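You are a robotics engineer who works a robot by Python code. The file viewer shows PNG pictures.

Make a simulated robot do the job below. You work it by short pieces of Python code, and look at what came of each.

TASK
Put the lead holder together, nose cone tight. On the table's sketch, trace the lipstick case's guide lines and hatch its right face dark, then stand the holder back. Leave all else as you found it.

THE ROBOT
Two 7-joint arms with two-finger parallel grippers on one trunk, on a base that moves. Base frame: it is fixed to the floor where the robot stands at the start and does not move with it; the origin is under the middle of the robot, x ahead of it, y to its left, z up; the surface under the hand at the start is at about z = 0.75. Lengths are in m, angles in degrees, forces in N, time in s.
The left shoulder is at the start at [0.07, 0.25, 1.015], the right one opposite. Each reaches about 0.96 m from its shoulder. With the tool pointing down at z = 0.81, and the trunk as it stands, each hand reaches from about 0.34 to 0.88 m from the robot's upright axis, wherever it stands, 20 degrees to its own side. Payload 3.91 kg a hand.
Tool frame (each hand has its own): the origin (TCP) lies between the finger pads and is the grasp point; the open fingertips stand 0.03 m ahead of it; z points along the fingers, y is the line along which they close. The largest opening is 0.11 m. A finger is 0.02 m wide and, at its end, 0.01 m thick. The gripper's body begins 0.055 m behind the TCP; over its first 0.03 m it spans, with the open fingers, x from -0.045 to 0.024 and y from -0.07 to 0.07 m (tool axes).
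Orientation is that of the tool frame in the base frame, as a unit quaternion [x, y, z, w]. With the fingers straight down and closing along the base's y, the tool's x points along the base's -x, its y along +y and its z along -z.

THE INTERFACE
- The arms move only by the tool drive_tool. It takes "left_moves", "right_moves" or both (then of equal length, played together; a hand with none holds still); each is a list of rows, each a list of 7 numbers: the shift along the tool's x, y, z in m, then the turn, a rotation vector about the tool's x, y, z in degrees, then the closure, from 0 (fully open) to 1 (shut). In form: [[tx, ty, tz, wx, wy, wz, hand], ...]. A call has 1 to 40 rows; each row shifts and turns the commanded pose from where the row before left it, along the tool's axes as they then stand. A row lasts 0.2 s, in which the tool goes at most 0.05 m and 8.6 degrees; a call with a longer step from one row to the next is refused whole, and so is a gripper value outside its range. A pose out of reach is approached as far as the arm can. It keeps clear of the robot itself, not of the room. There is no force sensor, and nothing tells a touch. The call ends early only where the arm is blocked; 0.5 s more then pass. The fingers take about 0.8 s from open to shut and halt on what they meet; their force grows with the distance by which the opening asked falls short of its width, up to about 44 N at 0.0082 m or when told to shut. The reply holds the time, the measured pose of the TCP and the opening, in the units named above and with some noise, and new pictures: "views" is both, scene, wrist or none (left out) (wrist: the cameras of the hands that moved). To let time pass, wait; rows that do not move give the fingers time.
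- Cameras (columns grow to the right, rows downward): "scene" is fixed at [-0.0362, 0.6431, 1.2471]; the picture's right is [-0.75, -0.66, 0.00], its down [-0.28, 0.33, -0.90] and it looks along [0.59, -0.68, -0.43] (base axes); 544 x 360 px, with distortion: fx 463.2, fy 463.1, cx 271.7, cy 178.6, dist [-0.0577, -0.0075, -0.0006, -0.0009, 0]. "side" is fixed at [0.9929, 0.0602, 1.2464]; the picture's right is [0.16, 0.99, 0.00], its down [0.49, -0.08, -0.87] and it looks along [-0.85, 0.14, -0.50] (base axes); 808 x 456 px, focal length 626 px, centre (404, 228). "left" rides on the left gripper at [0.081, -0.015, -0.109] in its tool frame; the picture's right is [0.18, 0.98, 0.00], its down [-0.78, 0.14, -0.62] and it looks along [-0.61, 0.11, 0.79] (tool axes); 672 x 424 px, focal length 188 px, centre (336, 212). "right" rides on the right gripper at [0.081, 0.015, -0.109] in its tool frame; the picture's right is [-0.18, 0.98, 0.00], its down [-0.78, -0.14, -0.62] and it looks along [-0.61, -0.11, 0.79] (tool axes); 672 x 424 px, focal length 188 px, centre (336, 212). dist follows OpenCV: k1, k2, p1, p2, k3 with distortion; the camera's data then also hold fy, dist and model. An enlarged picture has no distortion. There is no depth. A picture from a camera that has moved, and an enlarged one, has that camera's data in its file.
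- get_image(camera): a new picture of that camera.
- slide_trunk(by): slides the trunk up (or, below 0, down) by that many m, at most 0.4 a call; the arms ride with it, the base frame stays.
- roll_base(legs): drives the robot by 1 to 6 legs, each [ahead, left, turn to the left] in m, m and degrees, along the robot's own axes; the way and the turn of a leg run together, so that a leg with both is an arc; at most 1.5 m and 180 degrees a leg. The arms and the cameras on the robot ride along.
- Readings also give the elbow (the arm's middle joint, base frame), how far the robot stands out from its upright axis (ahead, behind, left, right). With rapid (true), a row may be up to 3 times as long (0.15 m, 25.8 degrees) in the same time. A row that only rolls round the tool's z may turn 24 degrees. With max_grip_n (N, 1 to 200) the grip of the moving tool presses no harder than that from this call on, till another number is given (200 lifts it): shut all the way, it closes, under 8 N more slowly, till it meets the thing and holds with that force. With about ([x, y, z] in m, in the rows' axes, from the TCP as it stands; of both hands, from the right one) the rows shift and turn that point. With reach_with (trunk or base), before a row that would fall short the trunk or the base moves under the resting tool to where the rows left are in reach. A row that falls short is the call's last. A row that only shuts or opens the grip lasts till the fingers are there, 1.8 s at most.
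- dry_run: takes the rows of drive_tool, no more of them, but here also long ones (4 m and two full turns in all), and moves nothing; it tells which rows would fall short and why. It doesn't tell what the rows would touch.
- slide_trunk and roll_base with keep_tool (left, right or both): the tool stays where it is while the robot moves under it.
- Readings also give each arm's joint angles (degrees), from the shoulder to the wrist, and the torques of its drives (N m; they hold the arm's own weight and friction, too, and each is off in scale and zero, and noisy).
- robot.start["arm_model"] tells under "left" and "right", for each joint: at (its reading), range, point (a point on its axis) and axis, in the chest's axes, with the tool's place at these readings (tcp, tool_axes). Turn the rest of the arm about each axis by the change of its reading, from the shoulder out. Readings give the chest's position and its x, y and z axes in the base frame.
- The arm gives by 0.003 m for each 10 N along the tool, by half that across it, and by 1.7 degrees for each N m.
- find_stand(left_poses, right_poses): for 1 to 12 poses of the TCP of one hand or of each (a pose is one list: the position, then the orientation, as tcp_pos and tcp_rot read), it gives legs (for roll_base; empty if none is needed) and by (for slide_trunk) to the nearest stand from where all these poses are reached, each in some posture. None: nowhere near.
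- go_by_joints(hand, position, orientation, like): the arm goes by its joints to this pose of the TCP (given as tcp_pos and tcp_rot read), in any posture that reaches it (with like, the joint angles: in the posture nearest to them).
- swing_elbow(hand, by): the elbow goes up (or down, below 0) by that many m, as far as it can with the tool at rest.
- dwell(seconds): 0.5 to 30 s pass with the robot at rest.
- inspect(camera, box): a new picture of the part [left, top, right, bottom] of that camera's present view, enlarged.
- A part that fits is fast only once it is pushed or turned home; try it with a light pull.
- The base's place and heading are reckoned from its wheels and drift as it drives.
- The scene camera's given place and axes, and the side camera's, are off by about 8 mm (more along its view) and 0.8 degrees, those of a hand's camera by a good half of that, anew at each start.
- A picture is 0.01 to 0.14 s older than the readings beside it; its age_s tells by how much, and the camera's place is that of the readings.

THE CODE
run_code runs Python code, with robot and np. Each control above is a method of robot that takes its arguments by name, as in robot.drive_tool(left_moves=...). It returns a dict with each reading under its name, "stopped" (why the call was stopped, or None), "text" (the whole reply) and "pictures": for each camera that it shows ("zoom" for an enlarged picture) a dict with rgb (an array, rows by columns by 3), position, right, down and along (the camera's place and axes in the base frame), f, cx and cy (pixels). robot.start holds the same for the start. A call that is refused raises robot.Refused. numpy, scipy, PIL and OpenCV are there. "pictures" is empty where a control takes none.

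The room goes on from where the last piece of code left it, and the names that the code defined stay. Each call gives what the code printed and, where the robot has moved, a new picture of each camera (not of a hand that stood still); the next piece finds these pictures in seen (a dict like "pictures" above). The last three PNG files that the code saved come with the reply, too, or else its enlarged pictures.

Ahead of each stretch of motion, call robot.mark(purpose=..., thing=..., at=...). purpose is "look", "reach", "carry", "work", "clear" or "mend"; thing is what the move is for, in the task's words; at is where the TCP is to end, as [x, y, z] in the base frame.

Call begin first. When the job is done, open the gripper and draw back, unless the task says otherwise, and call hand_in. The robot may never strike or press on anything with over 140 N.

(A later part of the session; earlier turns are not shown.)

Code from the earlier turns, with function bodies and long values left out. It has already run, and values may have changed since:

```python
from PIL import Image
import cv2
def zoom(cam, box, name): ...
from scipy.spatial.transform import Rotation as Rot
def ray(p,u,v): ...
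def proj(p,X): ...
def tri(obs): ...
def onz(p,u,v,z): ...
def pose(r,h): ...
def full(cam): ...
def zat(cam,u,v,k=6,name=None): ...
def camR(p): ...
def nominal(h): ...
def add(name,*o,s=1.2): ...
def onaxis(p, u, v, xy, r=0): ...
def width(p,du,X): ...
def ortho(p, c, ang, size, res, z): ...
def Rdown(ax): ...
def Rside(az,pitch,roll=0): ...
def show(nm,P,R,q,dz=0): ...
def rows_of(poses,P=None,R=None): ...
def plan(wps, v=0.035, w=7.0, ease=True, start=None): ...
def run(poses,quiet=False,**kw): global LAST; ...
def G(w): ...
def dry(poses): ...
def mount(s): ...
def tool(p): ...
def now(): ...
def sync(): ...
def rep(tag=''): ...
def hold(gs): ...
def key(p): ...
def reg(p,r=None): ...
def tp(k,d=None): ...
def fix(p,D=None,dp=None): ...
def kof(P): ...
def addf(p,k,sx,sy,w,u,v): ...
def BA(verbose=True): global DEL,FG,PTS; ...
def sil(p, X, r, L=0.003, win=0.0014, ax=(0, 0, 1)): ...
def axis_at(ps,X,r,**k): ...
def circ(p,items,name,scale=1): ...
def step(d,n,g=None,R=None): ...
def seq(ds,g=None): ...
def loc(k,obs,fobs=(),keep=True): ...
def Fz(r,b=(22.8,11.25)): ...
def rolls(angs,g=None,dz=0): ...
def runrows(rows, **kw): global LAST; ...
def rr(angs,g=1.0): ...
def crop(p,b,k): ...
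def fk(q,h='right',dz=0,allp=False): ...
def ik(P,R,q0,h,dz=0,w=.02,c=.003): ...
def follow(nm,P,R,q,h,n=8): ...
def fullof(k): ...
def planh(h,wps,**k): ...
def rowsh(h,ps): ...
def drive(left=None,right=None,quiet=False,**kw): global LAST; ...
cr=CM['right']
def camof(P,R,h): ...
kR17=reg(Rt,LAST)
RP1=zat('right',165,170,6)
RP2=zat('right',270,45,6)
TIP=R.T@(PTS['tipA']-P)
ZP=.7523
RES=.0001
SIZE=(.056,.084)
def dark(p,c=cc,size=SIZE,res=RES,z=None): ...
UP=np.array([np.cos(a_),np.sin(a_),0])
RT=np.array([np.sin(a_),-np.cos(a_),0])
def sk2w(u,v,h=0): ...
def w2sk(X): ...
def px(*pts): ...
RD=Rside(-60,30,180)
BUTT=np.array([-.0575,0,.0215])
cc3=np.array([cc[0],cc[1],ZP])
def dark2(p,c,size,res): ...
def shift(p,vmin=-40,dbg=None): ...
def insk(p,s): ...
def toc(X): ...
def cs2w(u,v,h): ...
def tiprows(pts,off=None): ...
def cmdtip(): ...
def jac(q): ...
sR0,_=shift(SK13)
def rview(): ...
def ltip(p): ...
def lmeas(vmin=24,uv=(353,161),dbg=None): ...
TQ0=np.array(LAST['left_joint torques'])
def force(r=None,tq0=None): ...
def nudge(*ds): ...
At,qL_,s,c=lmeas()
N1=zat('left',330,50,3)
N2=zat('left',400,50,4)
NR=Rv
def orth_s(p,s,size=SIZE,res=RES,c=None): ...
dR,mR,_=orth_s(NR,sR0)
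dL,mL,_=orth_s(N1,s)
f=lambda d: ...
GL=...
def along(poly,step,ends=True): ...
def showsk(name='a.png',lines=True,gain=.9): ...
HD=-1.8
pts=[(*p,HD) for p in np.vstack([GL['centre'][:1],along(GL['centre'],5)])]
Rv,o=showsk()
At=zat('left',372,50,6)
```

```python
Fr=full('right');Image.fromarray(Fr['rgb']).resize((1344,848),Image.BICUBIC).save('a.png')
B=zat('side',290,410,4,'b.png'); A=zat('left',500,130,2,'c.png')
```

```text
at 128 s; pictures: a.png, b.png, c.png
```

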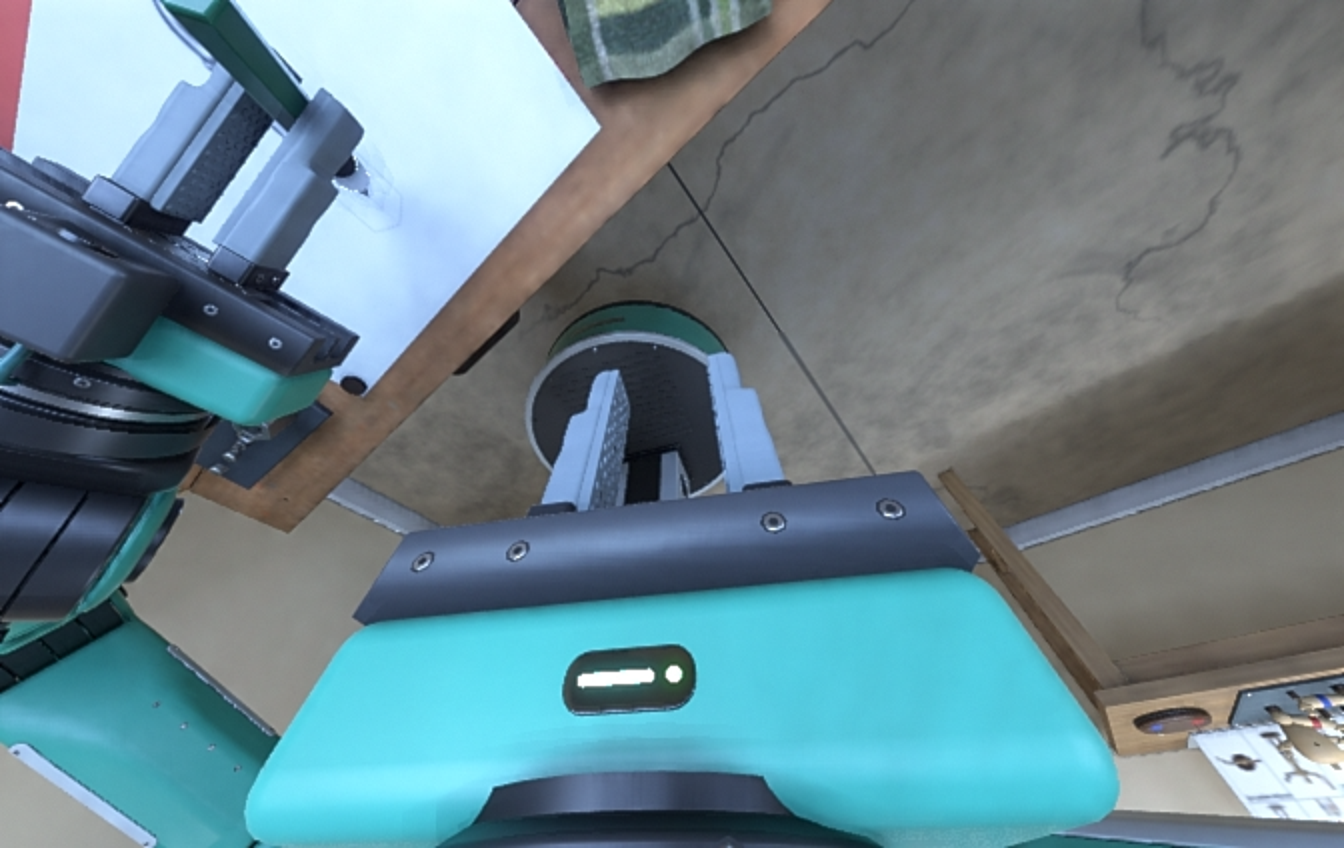

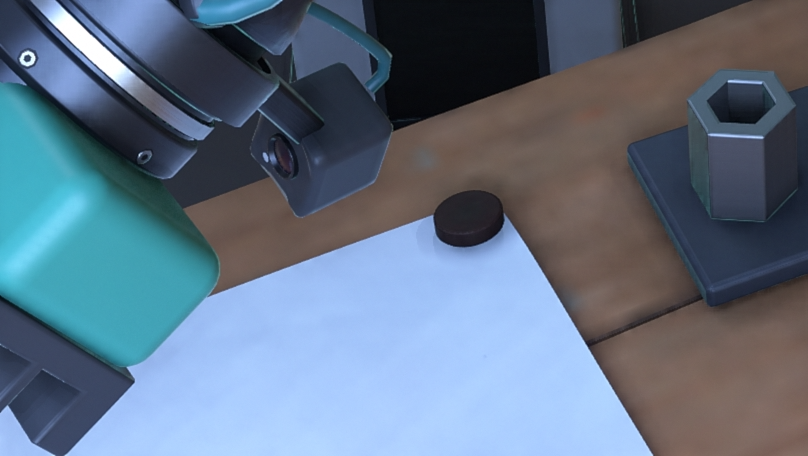

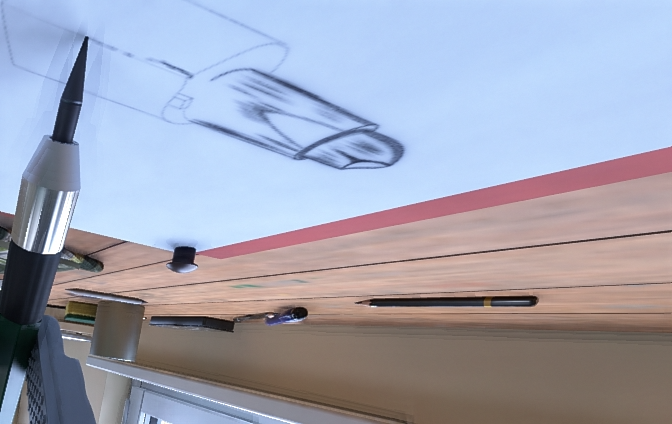

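```python
RP3=zat('right',290,55,6,'a.png'); RP4=zat('right',178,185,6,'b.png'); reg(RP3,LAST)
print(key(RP3),key(RP2),key(Rv))
mg=onz(fix(B),468.5,211,PTS['magnet'][2]);print('magnet',toc(mg),toc(PTS['magnet']))
print('pB',toc(PTS['pB']),'pA',toc(PTS['pA']))
```

```text
('right', np.float64(0.571), np.float64(-0.2798), np.float64(1.0261)) ('right', np.float64(0.5704), np.float64(-0.2779), np.float64(1.0262)) ('right', np.float64(0.5704), np.float64(-0.2779), np.float64(1.0262))
magnet [-152.1538  -83.2126    4.5698] [-150.3025  -70.1535    4.5698]
pB [136.9797 -80.0922   0.1517] pA [-159.6409  -79.636    -0.1939]
at 128 s; pictures: a.png, b.png
```

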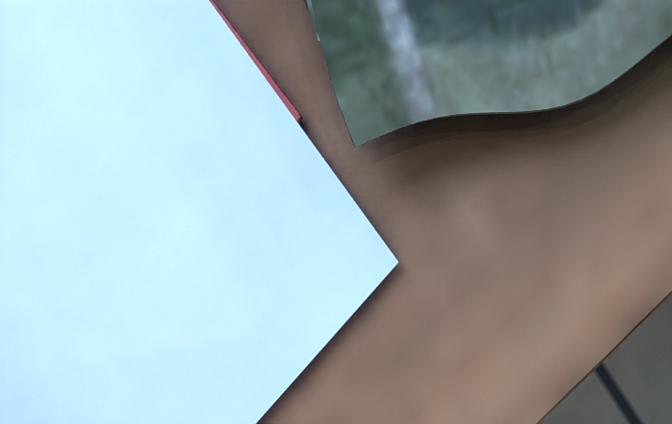

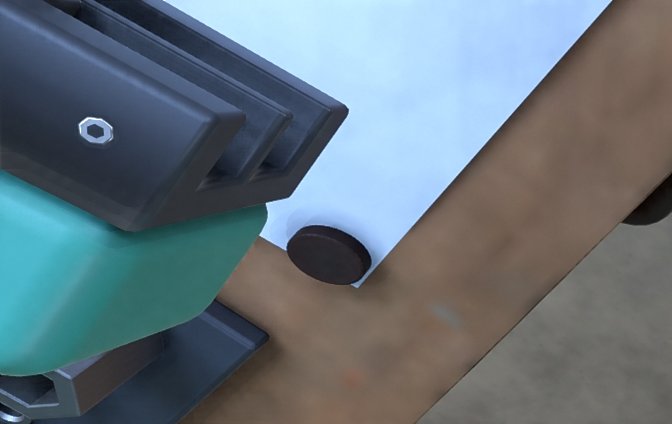

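```python
pBn=toc(onz(fix(RP2),521,319,ZP));pAn=toc(onz(fix(RP1),436,379,ZP));print(pBn,pAn)
pB0=toc(onz(fix(RP2),436,183,ZP));pA0=toc(onz(fix(RP1),391,347,ZP));print(pB0,pA0)
ang=np.degrees(np.arctan2(*(pBn-pAn)[1::-1])-np.arctan2(*(pB0-pA0)[1::-1]));print('turn',ang)
def R2(a): a=np.radians(a);return np.array([[np.cos(a),-np.sin(a)],[np.sin(a),np.cos(a)]])
def sheet_now(p): return R2(ang)@(np.array(p)-pB0[:2])+pBn[:2]
print('case centre now',sheet_now([0,0]),'hold',sheet_now([100,-55]))
def box(x,y,z,n=7):
    g=np.stack(np.meshgrid(np.linspace(*x,n),np.linspace(*y,2*n),np.linspace(*z,n)),-1).reshape(-1,3);return g
def grip_pts(h,w):
    s=1 if h=='right' else -1
    return np.vstack([box((-.01,.01),(w/2,w/2+.016),(-.055,.03)),box((-.01,.01),(-w/2-.016,-w/2),(-.055,.03)),box((-.024,.024),(-.064,.064),(-.085,-.055)),box((-.03,.03),(-.064,.064),(-.11,-.08)),
      box((-.047,-.02),(-.02,.02),(-.11,-.055)),box((.058,.112),(s*.015-.02,s*.015+.02),(-.145,-.095)),box((-.042,.042),(-.042,.042),(-.24,-.11))])
from scipy.spatial import cKDTree
hold_pts=np.vstack([TIP+(BUTT-TIP)*t+.009*np.array([0,np.cos(a),np.sin(a)]) for t in np.linspace(.15,1,30) for a in np.arange(0,6.28,.8)])
GLp=np.vstack([grip_pts('left',.014),hold_pts])
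def clear(Pr,Rr,w,RDl=RD):
    T=cKDTree(Pr+grip_pts('right',w)@Rr.T);out=[]
    for u,v in ((17,-26),(0,-33),(-18,-25),(17,28),(17,0),(0,-51)):
        Pl=cs2w(u,v,0)-RDl@TIP;out.append(T.query(Pl+GLp@RDl.T)[0].min())
    return np.round(np.array(out)*1000),round((Pr+grip_pts('right',w)[1372:]@Rr.T)[:,2].min()-ZP,3)
qR=np.array(LAST['right_joint angles'])
for (u,v),az,pitch in (((100,-62),23,50),((105,-62),23,45),((100,-58),45,45),((105,-52),60,45),((105,-52),60,40),((100,-58),45,40)):
    Rr=Rside(az,pitch);Pr=cs2w(u,v,0)-Rr@[-.0096,0,.03]
    c=camof(Pr,Rr,'right');print((u,v),az,pitch,clear(Pr,Rr,.036),toc(c['position']).round(0),proj(c,np.array([cs2w(-18,28,0),cs2w(-18,-25,0),cs2w(17,-25,0)])).round(0).tolist())
    follow('   ',Pr,Rr,qR,'right',5)
```

```text
[ 134.2954 -103.3203    0.    ] [-161.0368  -92.8057    0.    ]
[136.9775 -80.0884   0.    ] [-159.3683  -79.6543    0.    ]
turn -1.9550789541840314
case centre now [  0.1299 -18.6053] hold [ 98.1953 -76.9849]
(100, -62) 23 50 (array([22., 30., 41., 61., 39., 17.]), np.float64(0.041)) [115. -82. 164.] [[206.0, 124.0], [212.0, 177.0], [246.0, 171.0]]
    [  84.   55.  -97.  119. -130.   54.   54.] 0.0 0.0 elbow [ 0.311 -0.567  0.985] wrist [ 0.489 -0.247  0.927]
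(105, -62) 23 45 (array([32., 33., 46., 70., 48., 21.]), np.float64(0.034)) [120. -96. 162.] [[208.0, 129.0], [210.0, 179.0], [243.0, 173.0]]
    [  82.   57.  -96.  120. -137.   50.   57.] 0.0 0.0 elbow [ 0.298 -0.576  0.977] wrist [ 0.477 -0.258  0.915]
(100, -58) 45 45 (array([37., 39., 50., 76., 58., 28.]), np.float64(0.034)) [126. -84. 162.] [[247.0, 89.0], [232.0, 138.0], [264.0, 145.0]]
    [  82.   60.  -95.  114. -111.   37.   16.] 0.0 0.0 elbow [ 0.284 -0.585  0.978] wrist [ 0.511 -0.298  0.915]
(105, -52) 60 45 (array([40., 43., 56., 70., 57., 34.]), np.float64(0.034)) [137. -71. 162.] [[272.0, 71.0], [245.0, 116.0], [273.0, 130.0]]
    [ 77.  59. -87. 106. -85.  40. -20.] 0.0 0.0 elbow [ 0.286 -0.582  0.961] wrist [ 0.549 -0.324  0.915]
(105, -52) 60 40 (array([42., 44., 56., 70., 57., 36.]), np.float64(0.026)) [146. -82. 158.] [[277.0, 81.0], [250.0, 121.0], [276.0, 134.0]]
    [ 74.  60. -86. 106. -82.  35. -24.] 0.0 0.0 elbow [ 0.275 -0.588  0.952] wrist [ 0.542 -0.336  0.901]
(100, -58) 45 40 (array([38., 41., 51., 76., 58., 31.]), np.float64(0.026)) [132. -97. 158.] [[253.0, 97.0], [236.0, 141.0], [267.0, 147.0]]
    [  80.   61.  -96.  115. -115.   30.   19.] 0.0 0.0 elbow [ 0.274 -0.592  0.974] wrist [ 0.501 -0.308  0.901]
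at 128 s; pictures: none, as the robot has not moved
```

```python
cr['P'],cr['R']=[np.copy(x) for x in tp(kR17)]
HOLD=np.array([100.,-58]);h0=sheet_now(HOLD)
Rr=Rside(45+ang,45);EDGE=np.array([-.0096,0,.03])
Pr=cs2w(*h0,7)-Rr@EDGE
psR=planh('right',[(Pr+[-.022,-.016,.05],Rside(33,53),G(.04)),(Pr,Rr,G(.04))],v=.025,w=7)
print(len(psR),robot.dry_run(right_moves=rowsh('right',psR))['text'])
robot.mark(purpose='mend',thing='sketch',at=list(cs2w(*HOLD,0)-Rside(45,45)@EDGE))
drive(left=nudge((0,0,3),(0,0,4)),right=rowsh('right',psR))
A=zat('right',335,190,6,'a.png');Rw=zat('right',255,105,4,'b.png');Cv=zat('scene',300,185,5,'c.png')
```

```text
13 every row is in reach
left t 131.7 stopped None P [ 0.6201 -0.1248  0.8422] err mm [-0.2 -1.4  1.5] rot err [ 0.17 -0.21  0.04] w 0.0138
   q [69.1, 20.1, -75.2, 100.7, 50.6, -43.3, 23.7] tq [24.93, 0.09, 10.03, 4.06, -0.27, 0.87, 0.06] elbow [0.4277, 0.368, 0.8781]
right t 131.7 stopped None P [ 0.5833 -0.2094  0.7881] err mm [-0.9  0.5  0.8] rot err [-0.13  0.2   0.  ] w 0.0395
   q [82.4, 62.9, -95.0, 119.6, -115.4, 38.8, 23.3] tq [17.14, 3.05, 11.28, 5.34, -0.44, -0.95, -0.25] elbow [0.2706, -0.5957, 0.9841]
at 132 s; pictures: scene, right, left, side, a.png, b.png, c.png
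```

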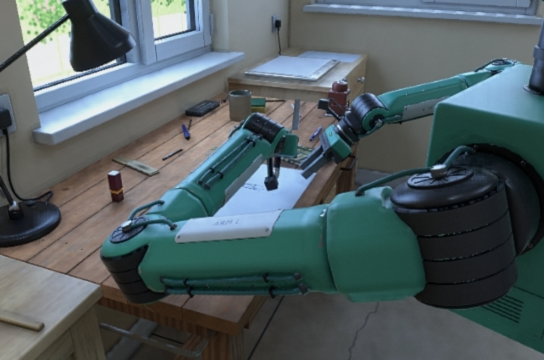

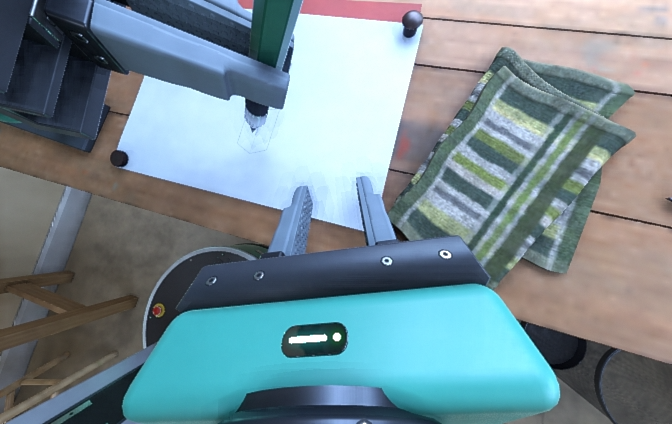

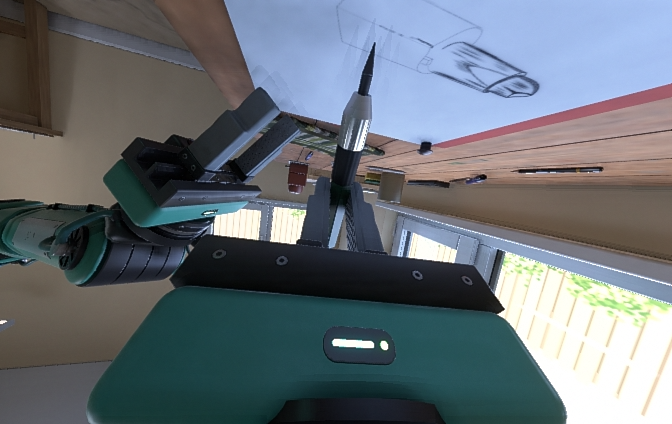

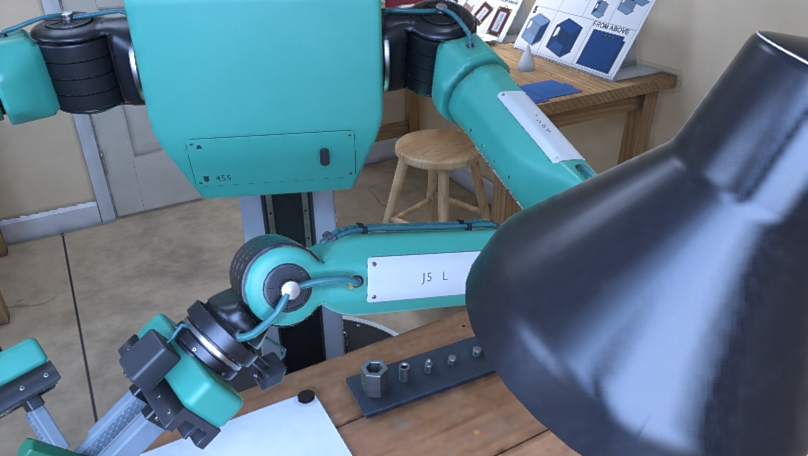

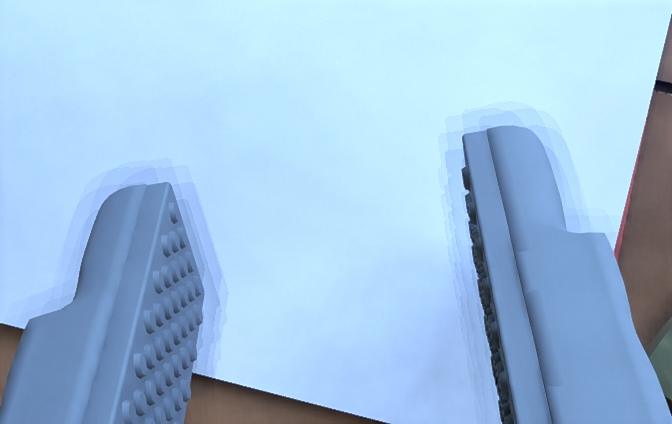

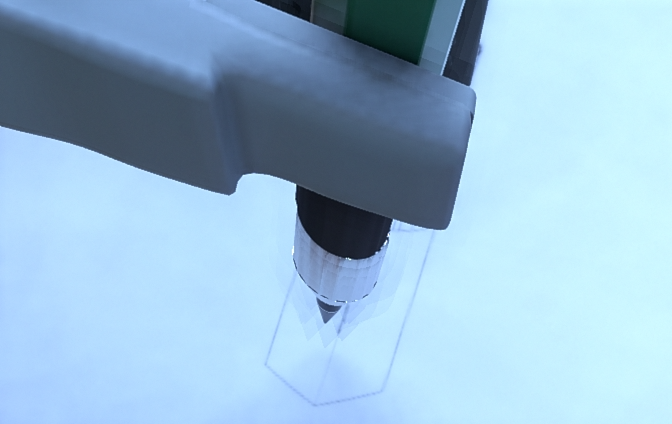

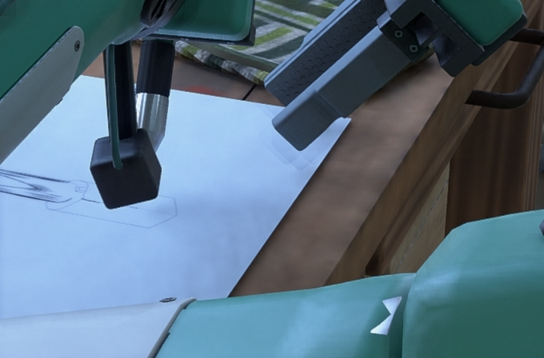

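```python
def jacR(q):
    P,R=fk(q,'right');X=P+R@EDGE;J=[]
    for i in range(7):
        q2=np.array(q,float);q2[i]+=.01;p,r=fk(q2,'right');J.append((p+r@EDGE-X)/np.radians(.01))
    return np.array(J)
def forceR():
    J=jacR(LAST['right_joint angles']); d=np.array(LAST['right_joint torques'])-TQR
    w=1/np.array([.5,.8,.3,.4,.1,.08,.1]); A=np.vstack([-J*w[:,None],np.diag([.2,.2,.01])]); F=np.linalg.lstsq(A,np.r_[d*w,0,0,0],rcond=None)[0]
    return np.array([F@RT,F@UP,F[2]]).round(1)
def rnudge(*ds):
    P=cr['P'].copy();out=[]
    for d in ds: P=P+(d[0]*RT+d[1]*UP+np.array([0,0,d[2]]))/1000;out.append((P,cr['R'],cr['g']))
    return rowsh('right',out)
TQR=np.array(LAST['right_joint torques']);TQL1=np.array(LAST['left_joint torques'])
drive(right=rnudge((0,0,-3),(0,0,-2.5),(0,0,-1.5),(0,0,-1)));print(forceR())
for i in range(4):
    if forceR()[2]>4.5: break
    drive(right=rnudge((0,0,-1.2)));print(forceR())
Cv=zat('scene',300,185,6,'c.png');Lv=zat('left',280,115,6,'b.png')
```

```text
right t 132.9 stopped None P [ 0.5833 -0.2087  0.7815] err mm [-0.9  1.2  2.2] rot err [-0.12 -0.07  0.2 ] w 0.0395
   q [81.4, 62.7, -95.0, 119.0, -116.5, 37.9, 23.3] tq [14.82, 4.23, 9.81, 4.96, -0.27, -0.66, -0.22] elbow [0.2675, -0.5977, 0.9803]
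[ 0.5 -0.7  3.5]
right t 133.6 stopped None P [ 0.5835 -0.2086  0.7814] err mm [-0.7  1.3  3.3] rot err [-0.1  -0.29  0.03] w 0.0397
   q [81.3, 62.7, -95.0, 119.1, -116.8, 37.8, 23.5] tq [13.75, 2.87, 9.09, 5.15, 0.01, -0.53, -0.19] elbow [0.2675, -0.5977, 0.9803]
[ 1.6 -0.5  5.2]
at 135 s; pictures: scene, right, side, c.png, b.png
```

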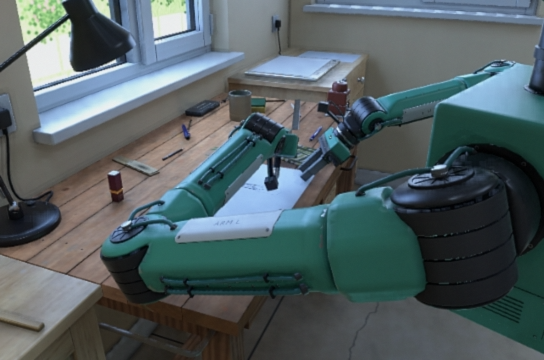

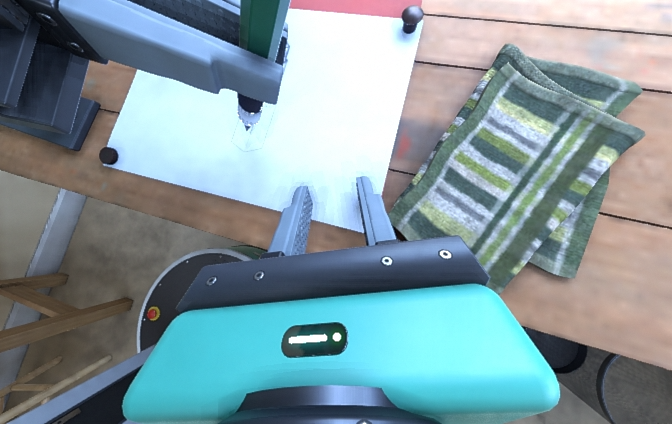

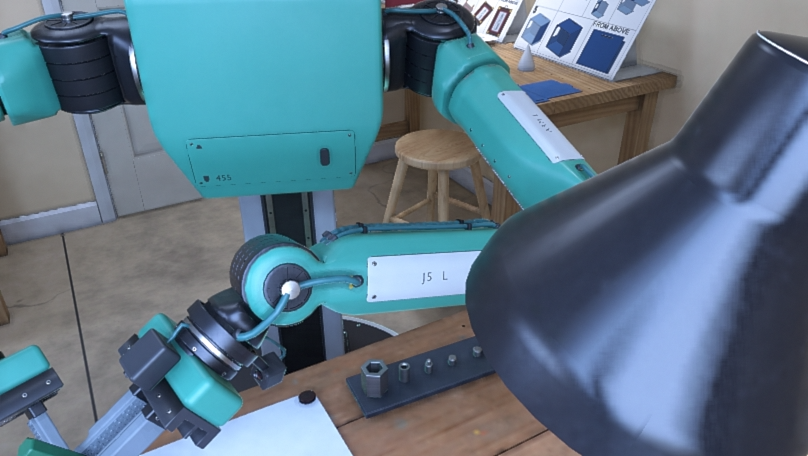

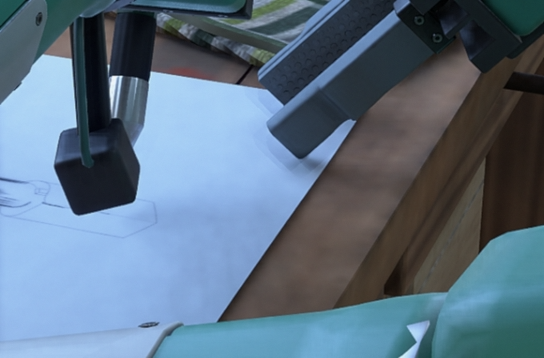

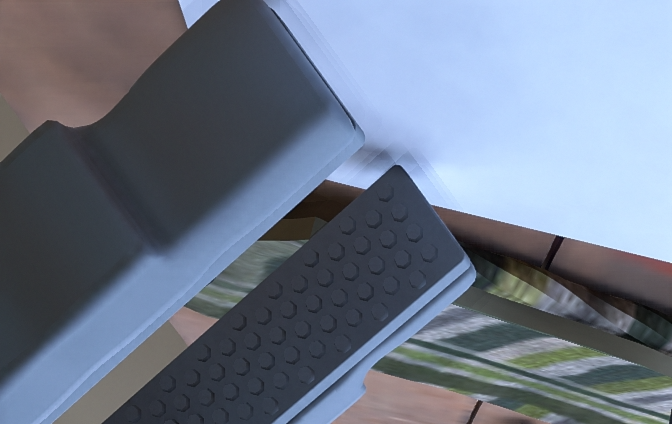

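```python
E0=cr['P']+cr['R']@EDGE;d=((HOLD-h0)[0]*RT+((HOLD-h0)[1]-.8)*UP)/1000;ps=[]
for t in (.1,.3,.55,.78,.93,1):
    R_=Rot.from_euler('z',-ang*t,degrees=True).as_matrix()@cr['R'];ps.append((E0+d*t-R_@EDGE-[0,0,.0005*t],R_,cr['g']))
drive(right=rowsh('right',ps));print(forceR())
B=zat('side',290,415,6,'b.png');Rw=zat('right',390,60,4,'a.png')
print(toc(onz(fix(B),518,157,PTS['magnet'][2])))
```

```text
right t 138.0 stopped None P [ 0.602  -0.2011  0.7809] err mm [-2.7  2.6  3.3] rot err [ 0.09 -0.27 -0.09] w 0.0395
   q [81.7, 60.3, -94.9, 115.3, -112.4, 36.8, 18.4] tq [15.02, 2.53, 9.27, 4.55, -0.37, -0.57, -0.23] elbow [0.2839, -0.5883, 0.979]
[ 0.5 -2.2  5. ]
[-150.2712  -70.1712    4.5698]
at 140 s; pictures: scene, right, side, b.png, a.png
```

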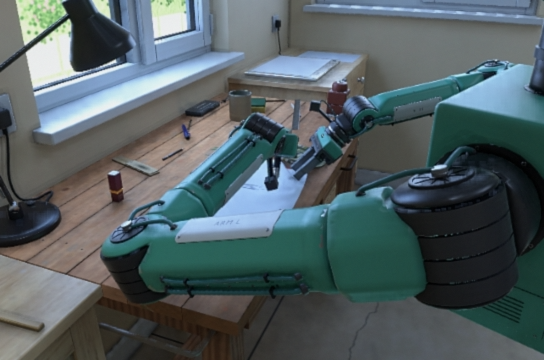

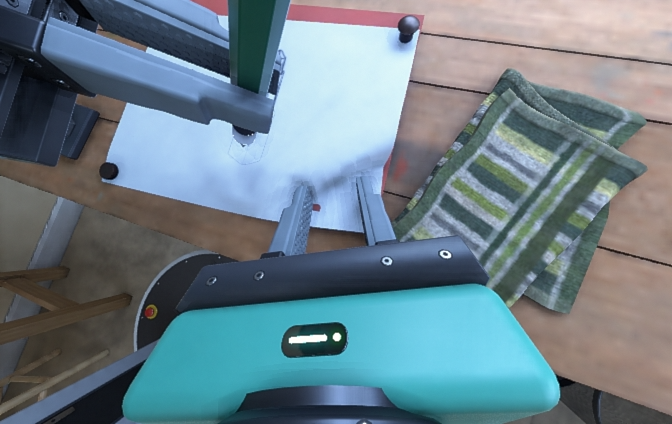

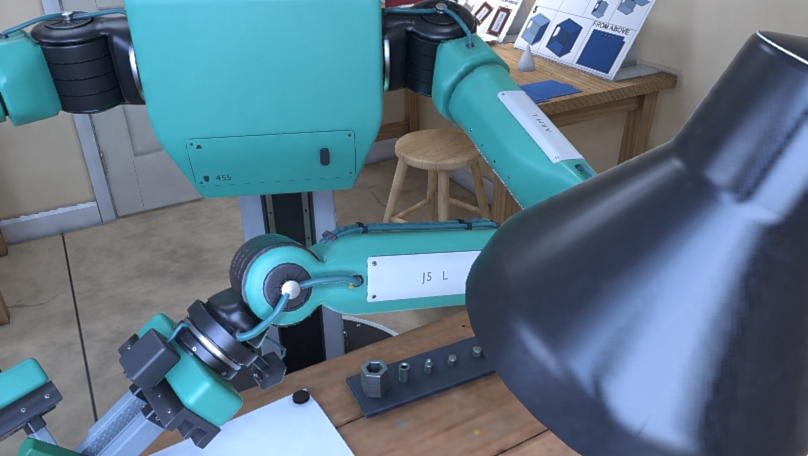

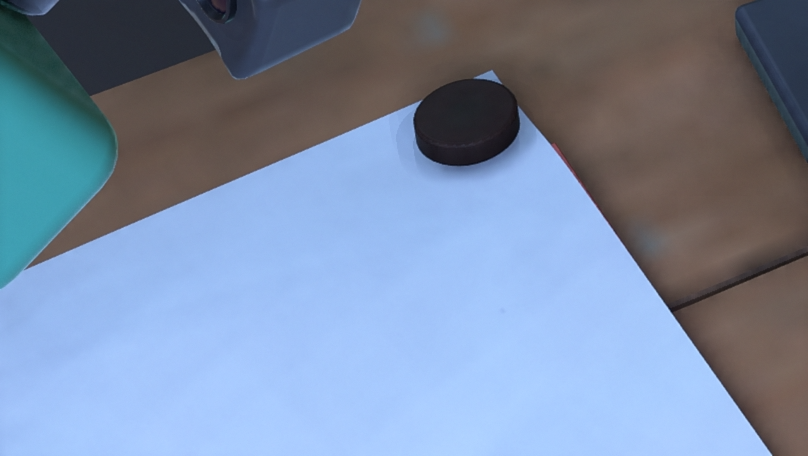

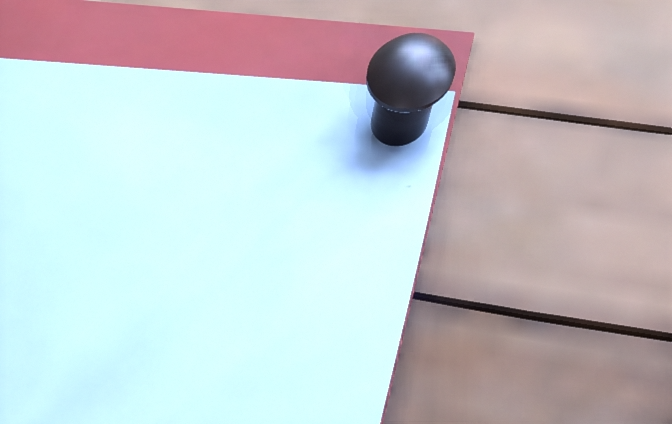

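```python
Rw=zat('right',320,170,3,'a.png');Cv=zat('scene',280,190,4,'c.png');Fl=full('left');Image.fromarray(Fl['rgb'][:220,140:600]).resize((1380,660),Image.BICUBIC).save('b.png')
print(toc(onz(fix(B),466,114,PTS['magnet'][2])),toc(onz(fix(B),492,70,ZP)))
```

```text
[-146.6714  -84.5536    4.5698] [-156.641   -96.6715    0.    ]
at 142 s; pictures: a.png, c.png, b.png
```

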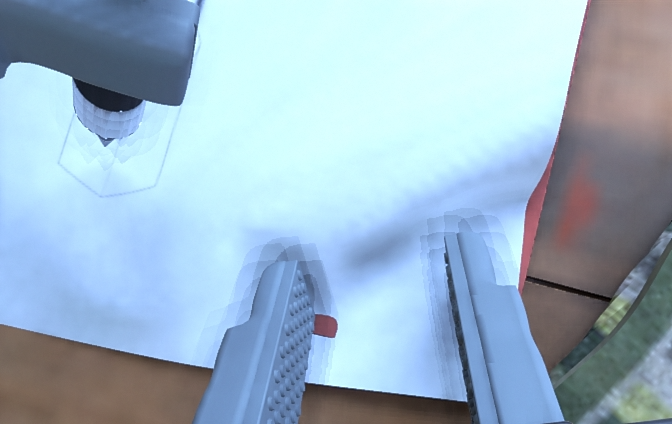

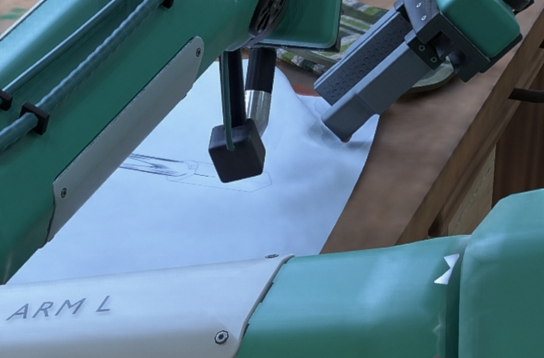

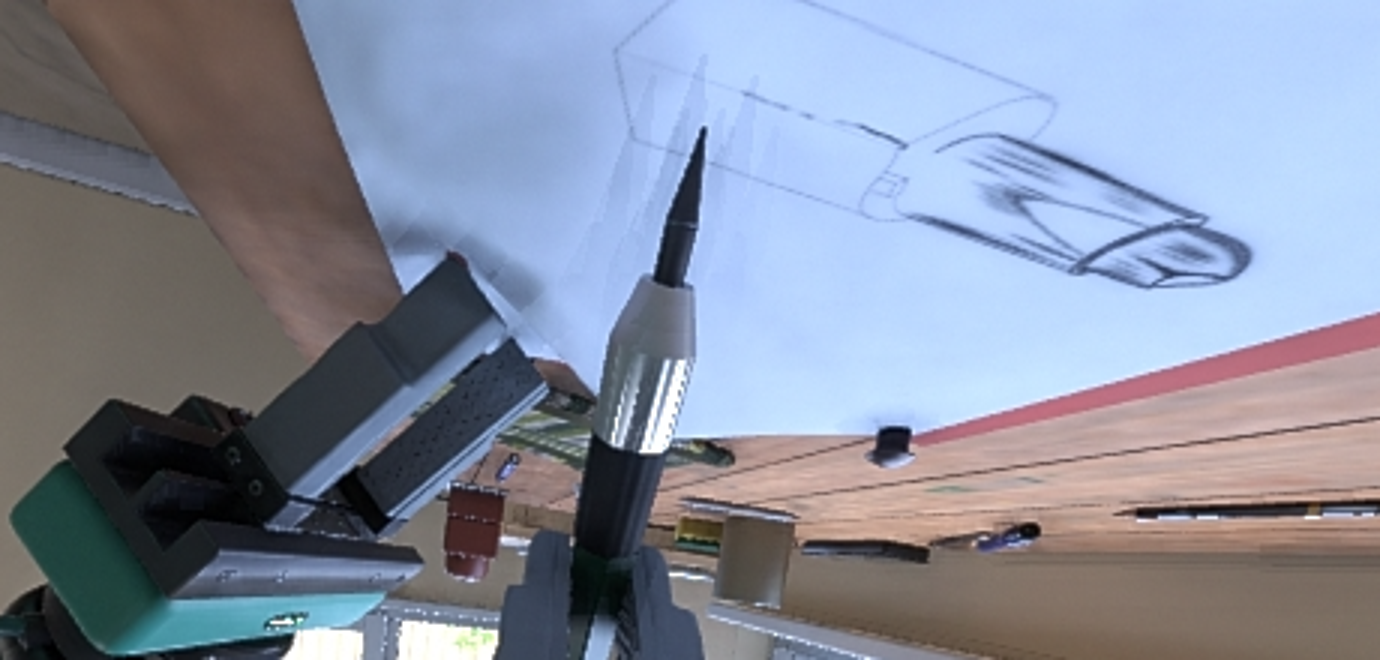

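```python
Lw=zat('left',430,70,2.5); reg(Lw,LAST)
o=ortho(Lw,cc3+.02*UP,23,(.09,.16),.0002,ZP)
Rw=zat('right',390,60,4);reg(Rw,LAST)
print('far right corner',toc(onz(fix(Rw),455,92,ZP)),'underlay corner',toc(onz(fix(Rw),473,33,.7503)))
Rw2=zat('right',250,150,5);o2=ortho(Rw2,cc3+.02*UP,23,(.09,.16),.0002,ZP)
for im in (o,o2):
    for k,l in GL.items():
        for u,v in along(l,1.5,False): cv2.circle(im,(int(round(225+u*5)),int(round(400-(v-20)*5))),1,(255,0,0),-1)
Image.fromarray(np.hstack([o,o2])).save('a.png')
```

```text
far right corner [134.5771 116.5327   0.    ] underlay corner [135.5799 135.3657  -2.    ]
at 142 s; pictures: a.png
```

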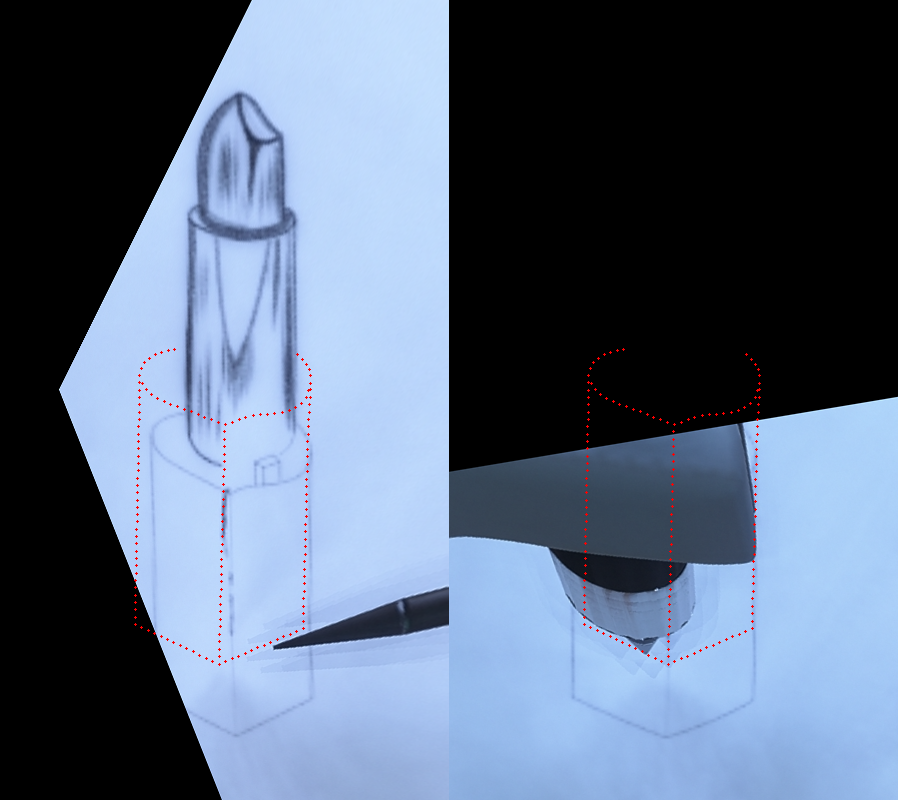

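```python
E0=cr['P']+cr['R']@EDGE;d=(-.5*RT-12.5*UP)/1000;ps=[]
for t in (.1,.3,.55,.78,.93,1):
    R_=Rot.from_euler('z',ang*t*.6,degrees=True).as_matrix()@cr['R'];ps.append((E0+d*t-R_@EDGE,R_,cr['g']))
robot.mark(purpose='mend',thing='sketch',at=list(ps[-1][0]))
drive(right=rowsh('right',ps));print(forceR())
Rw=zat('right',320,170,3,'a.png');Cv=zat('scene',280,190,4,'c.png');Fl=full('left');Image.fromarray(Fl['rgb'][:220,140:600]).resize((1380,660),Image.BICUBIC).save('b.png')
```

```text
right t 143.2 stopped None P [ 0.5939 -0.206   0.7794] err mm [1.1 1.9 1.8] rot err [ 0.08 -0.75 -0.07] w 0.0398
   q [81.0, 61.7, -94.5, 117.3, -115.3, 37.2, 21.1] tq [14.1, 4.48, 8.76, 5.27, 0.06, -0.25, -0.23] elbow [0.2758, -0.5955, 0.978]
[0.5 2.1 4.1]
at 145 s; pictures: scene, right, side, a.png, c.png, b.png
```

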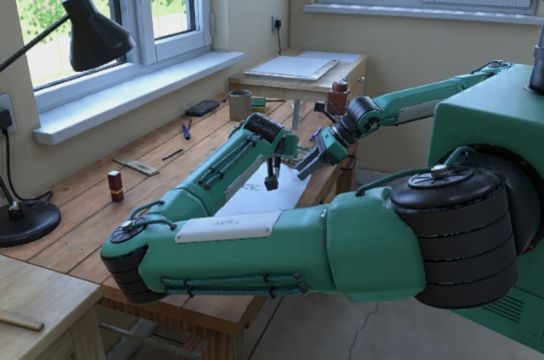

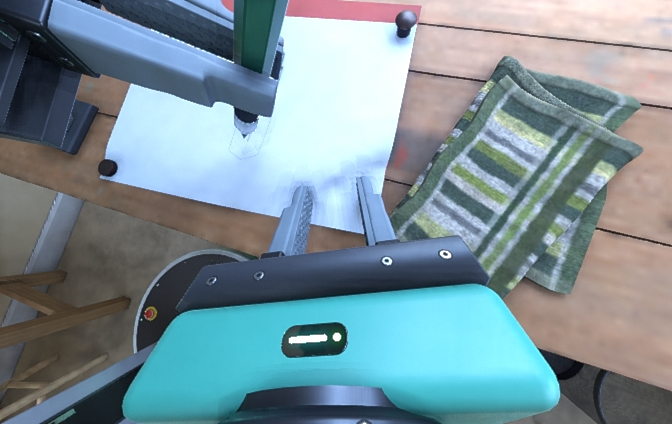

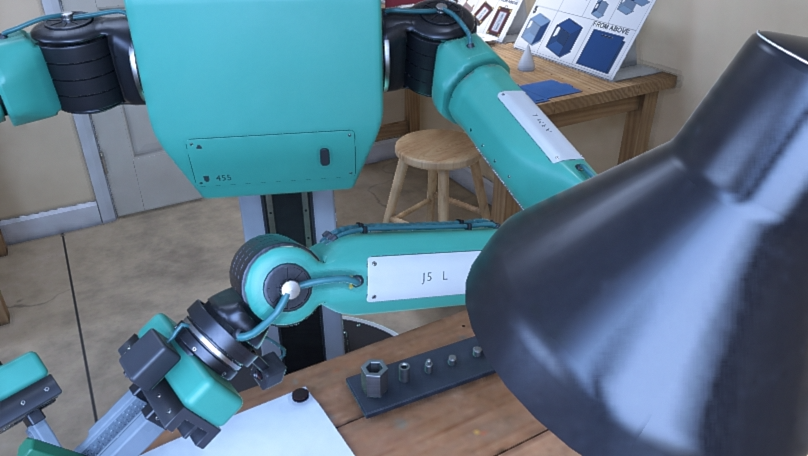

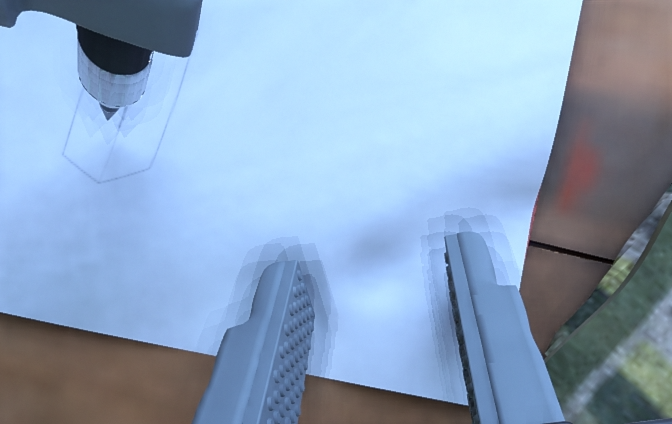

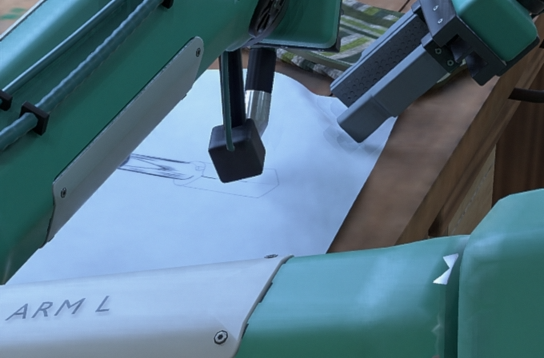

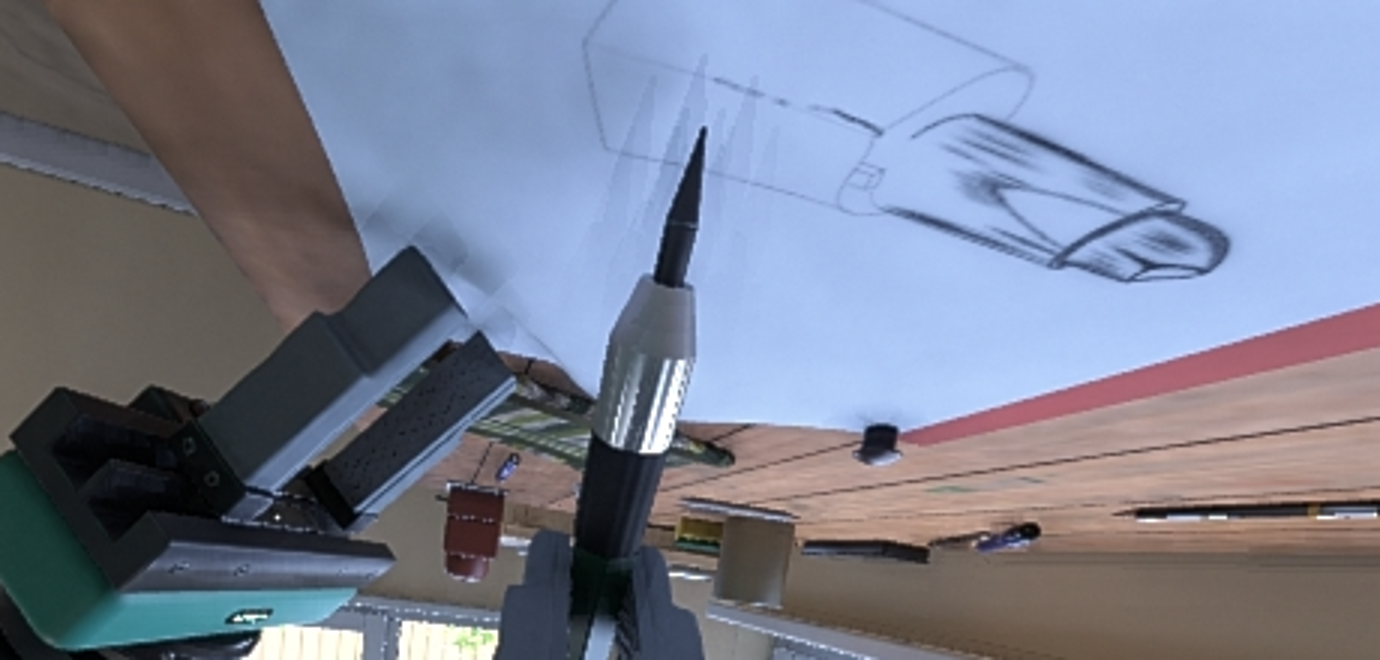

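```python
drive(right=rnudge((0,0,2),(0,-.5,3),(0,-.5,4),(0,0,3)));print(forceR())
Rw=zat('right',320,170,3,'a.png');Cv=zat('scene',280,190,4,'c.png');Fl=full('left');Image.fromarray(Fl['rgb'][:220,140:600]).resize((1380,660),Image.BICUBIC).save('b.png')
```

```text
right t 150.6 stopped None P [ 0.592  -0.2061  0.7903] err mm [0.1 2.2 0.7] rot err [ 0.01 -0.27 -0.  ] w 0.0393
   q [82.0, 62.0, -93.9, 118.1, -113.6, 38.7, 20.8] tq [17.56, 3.51, 11.27, 5.23, -0.28, -0.97, -0.26] elbow [0.272, -0.5953, 0.9784]
[ 0.1  0.8 -0.6]
at 151 s; pictures: scene, right, side, a.png, c.png, b.png
```

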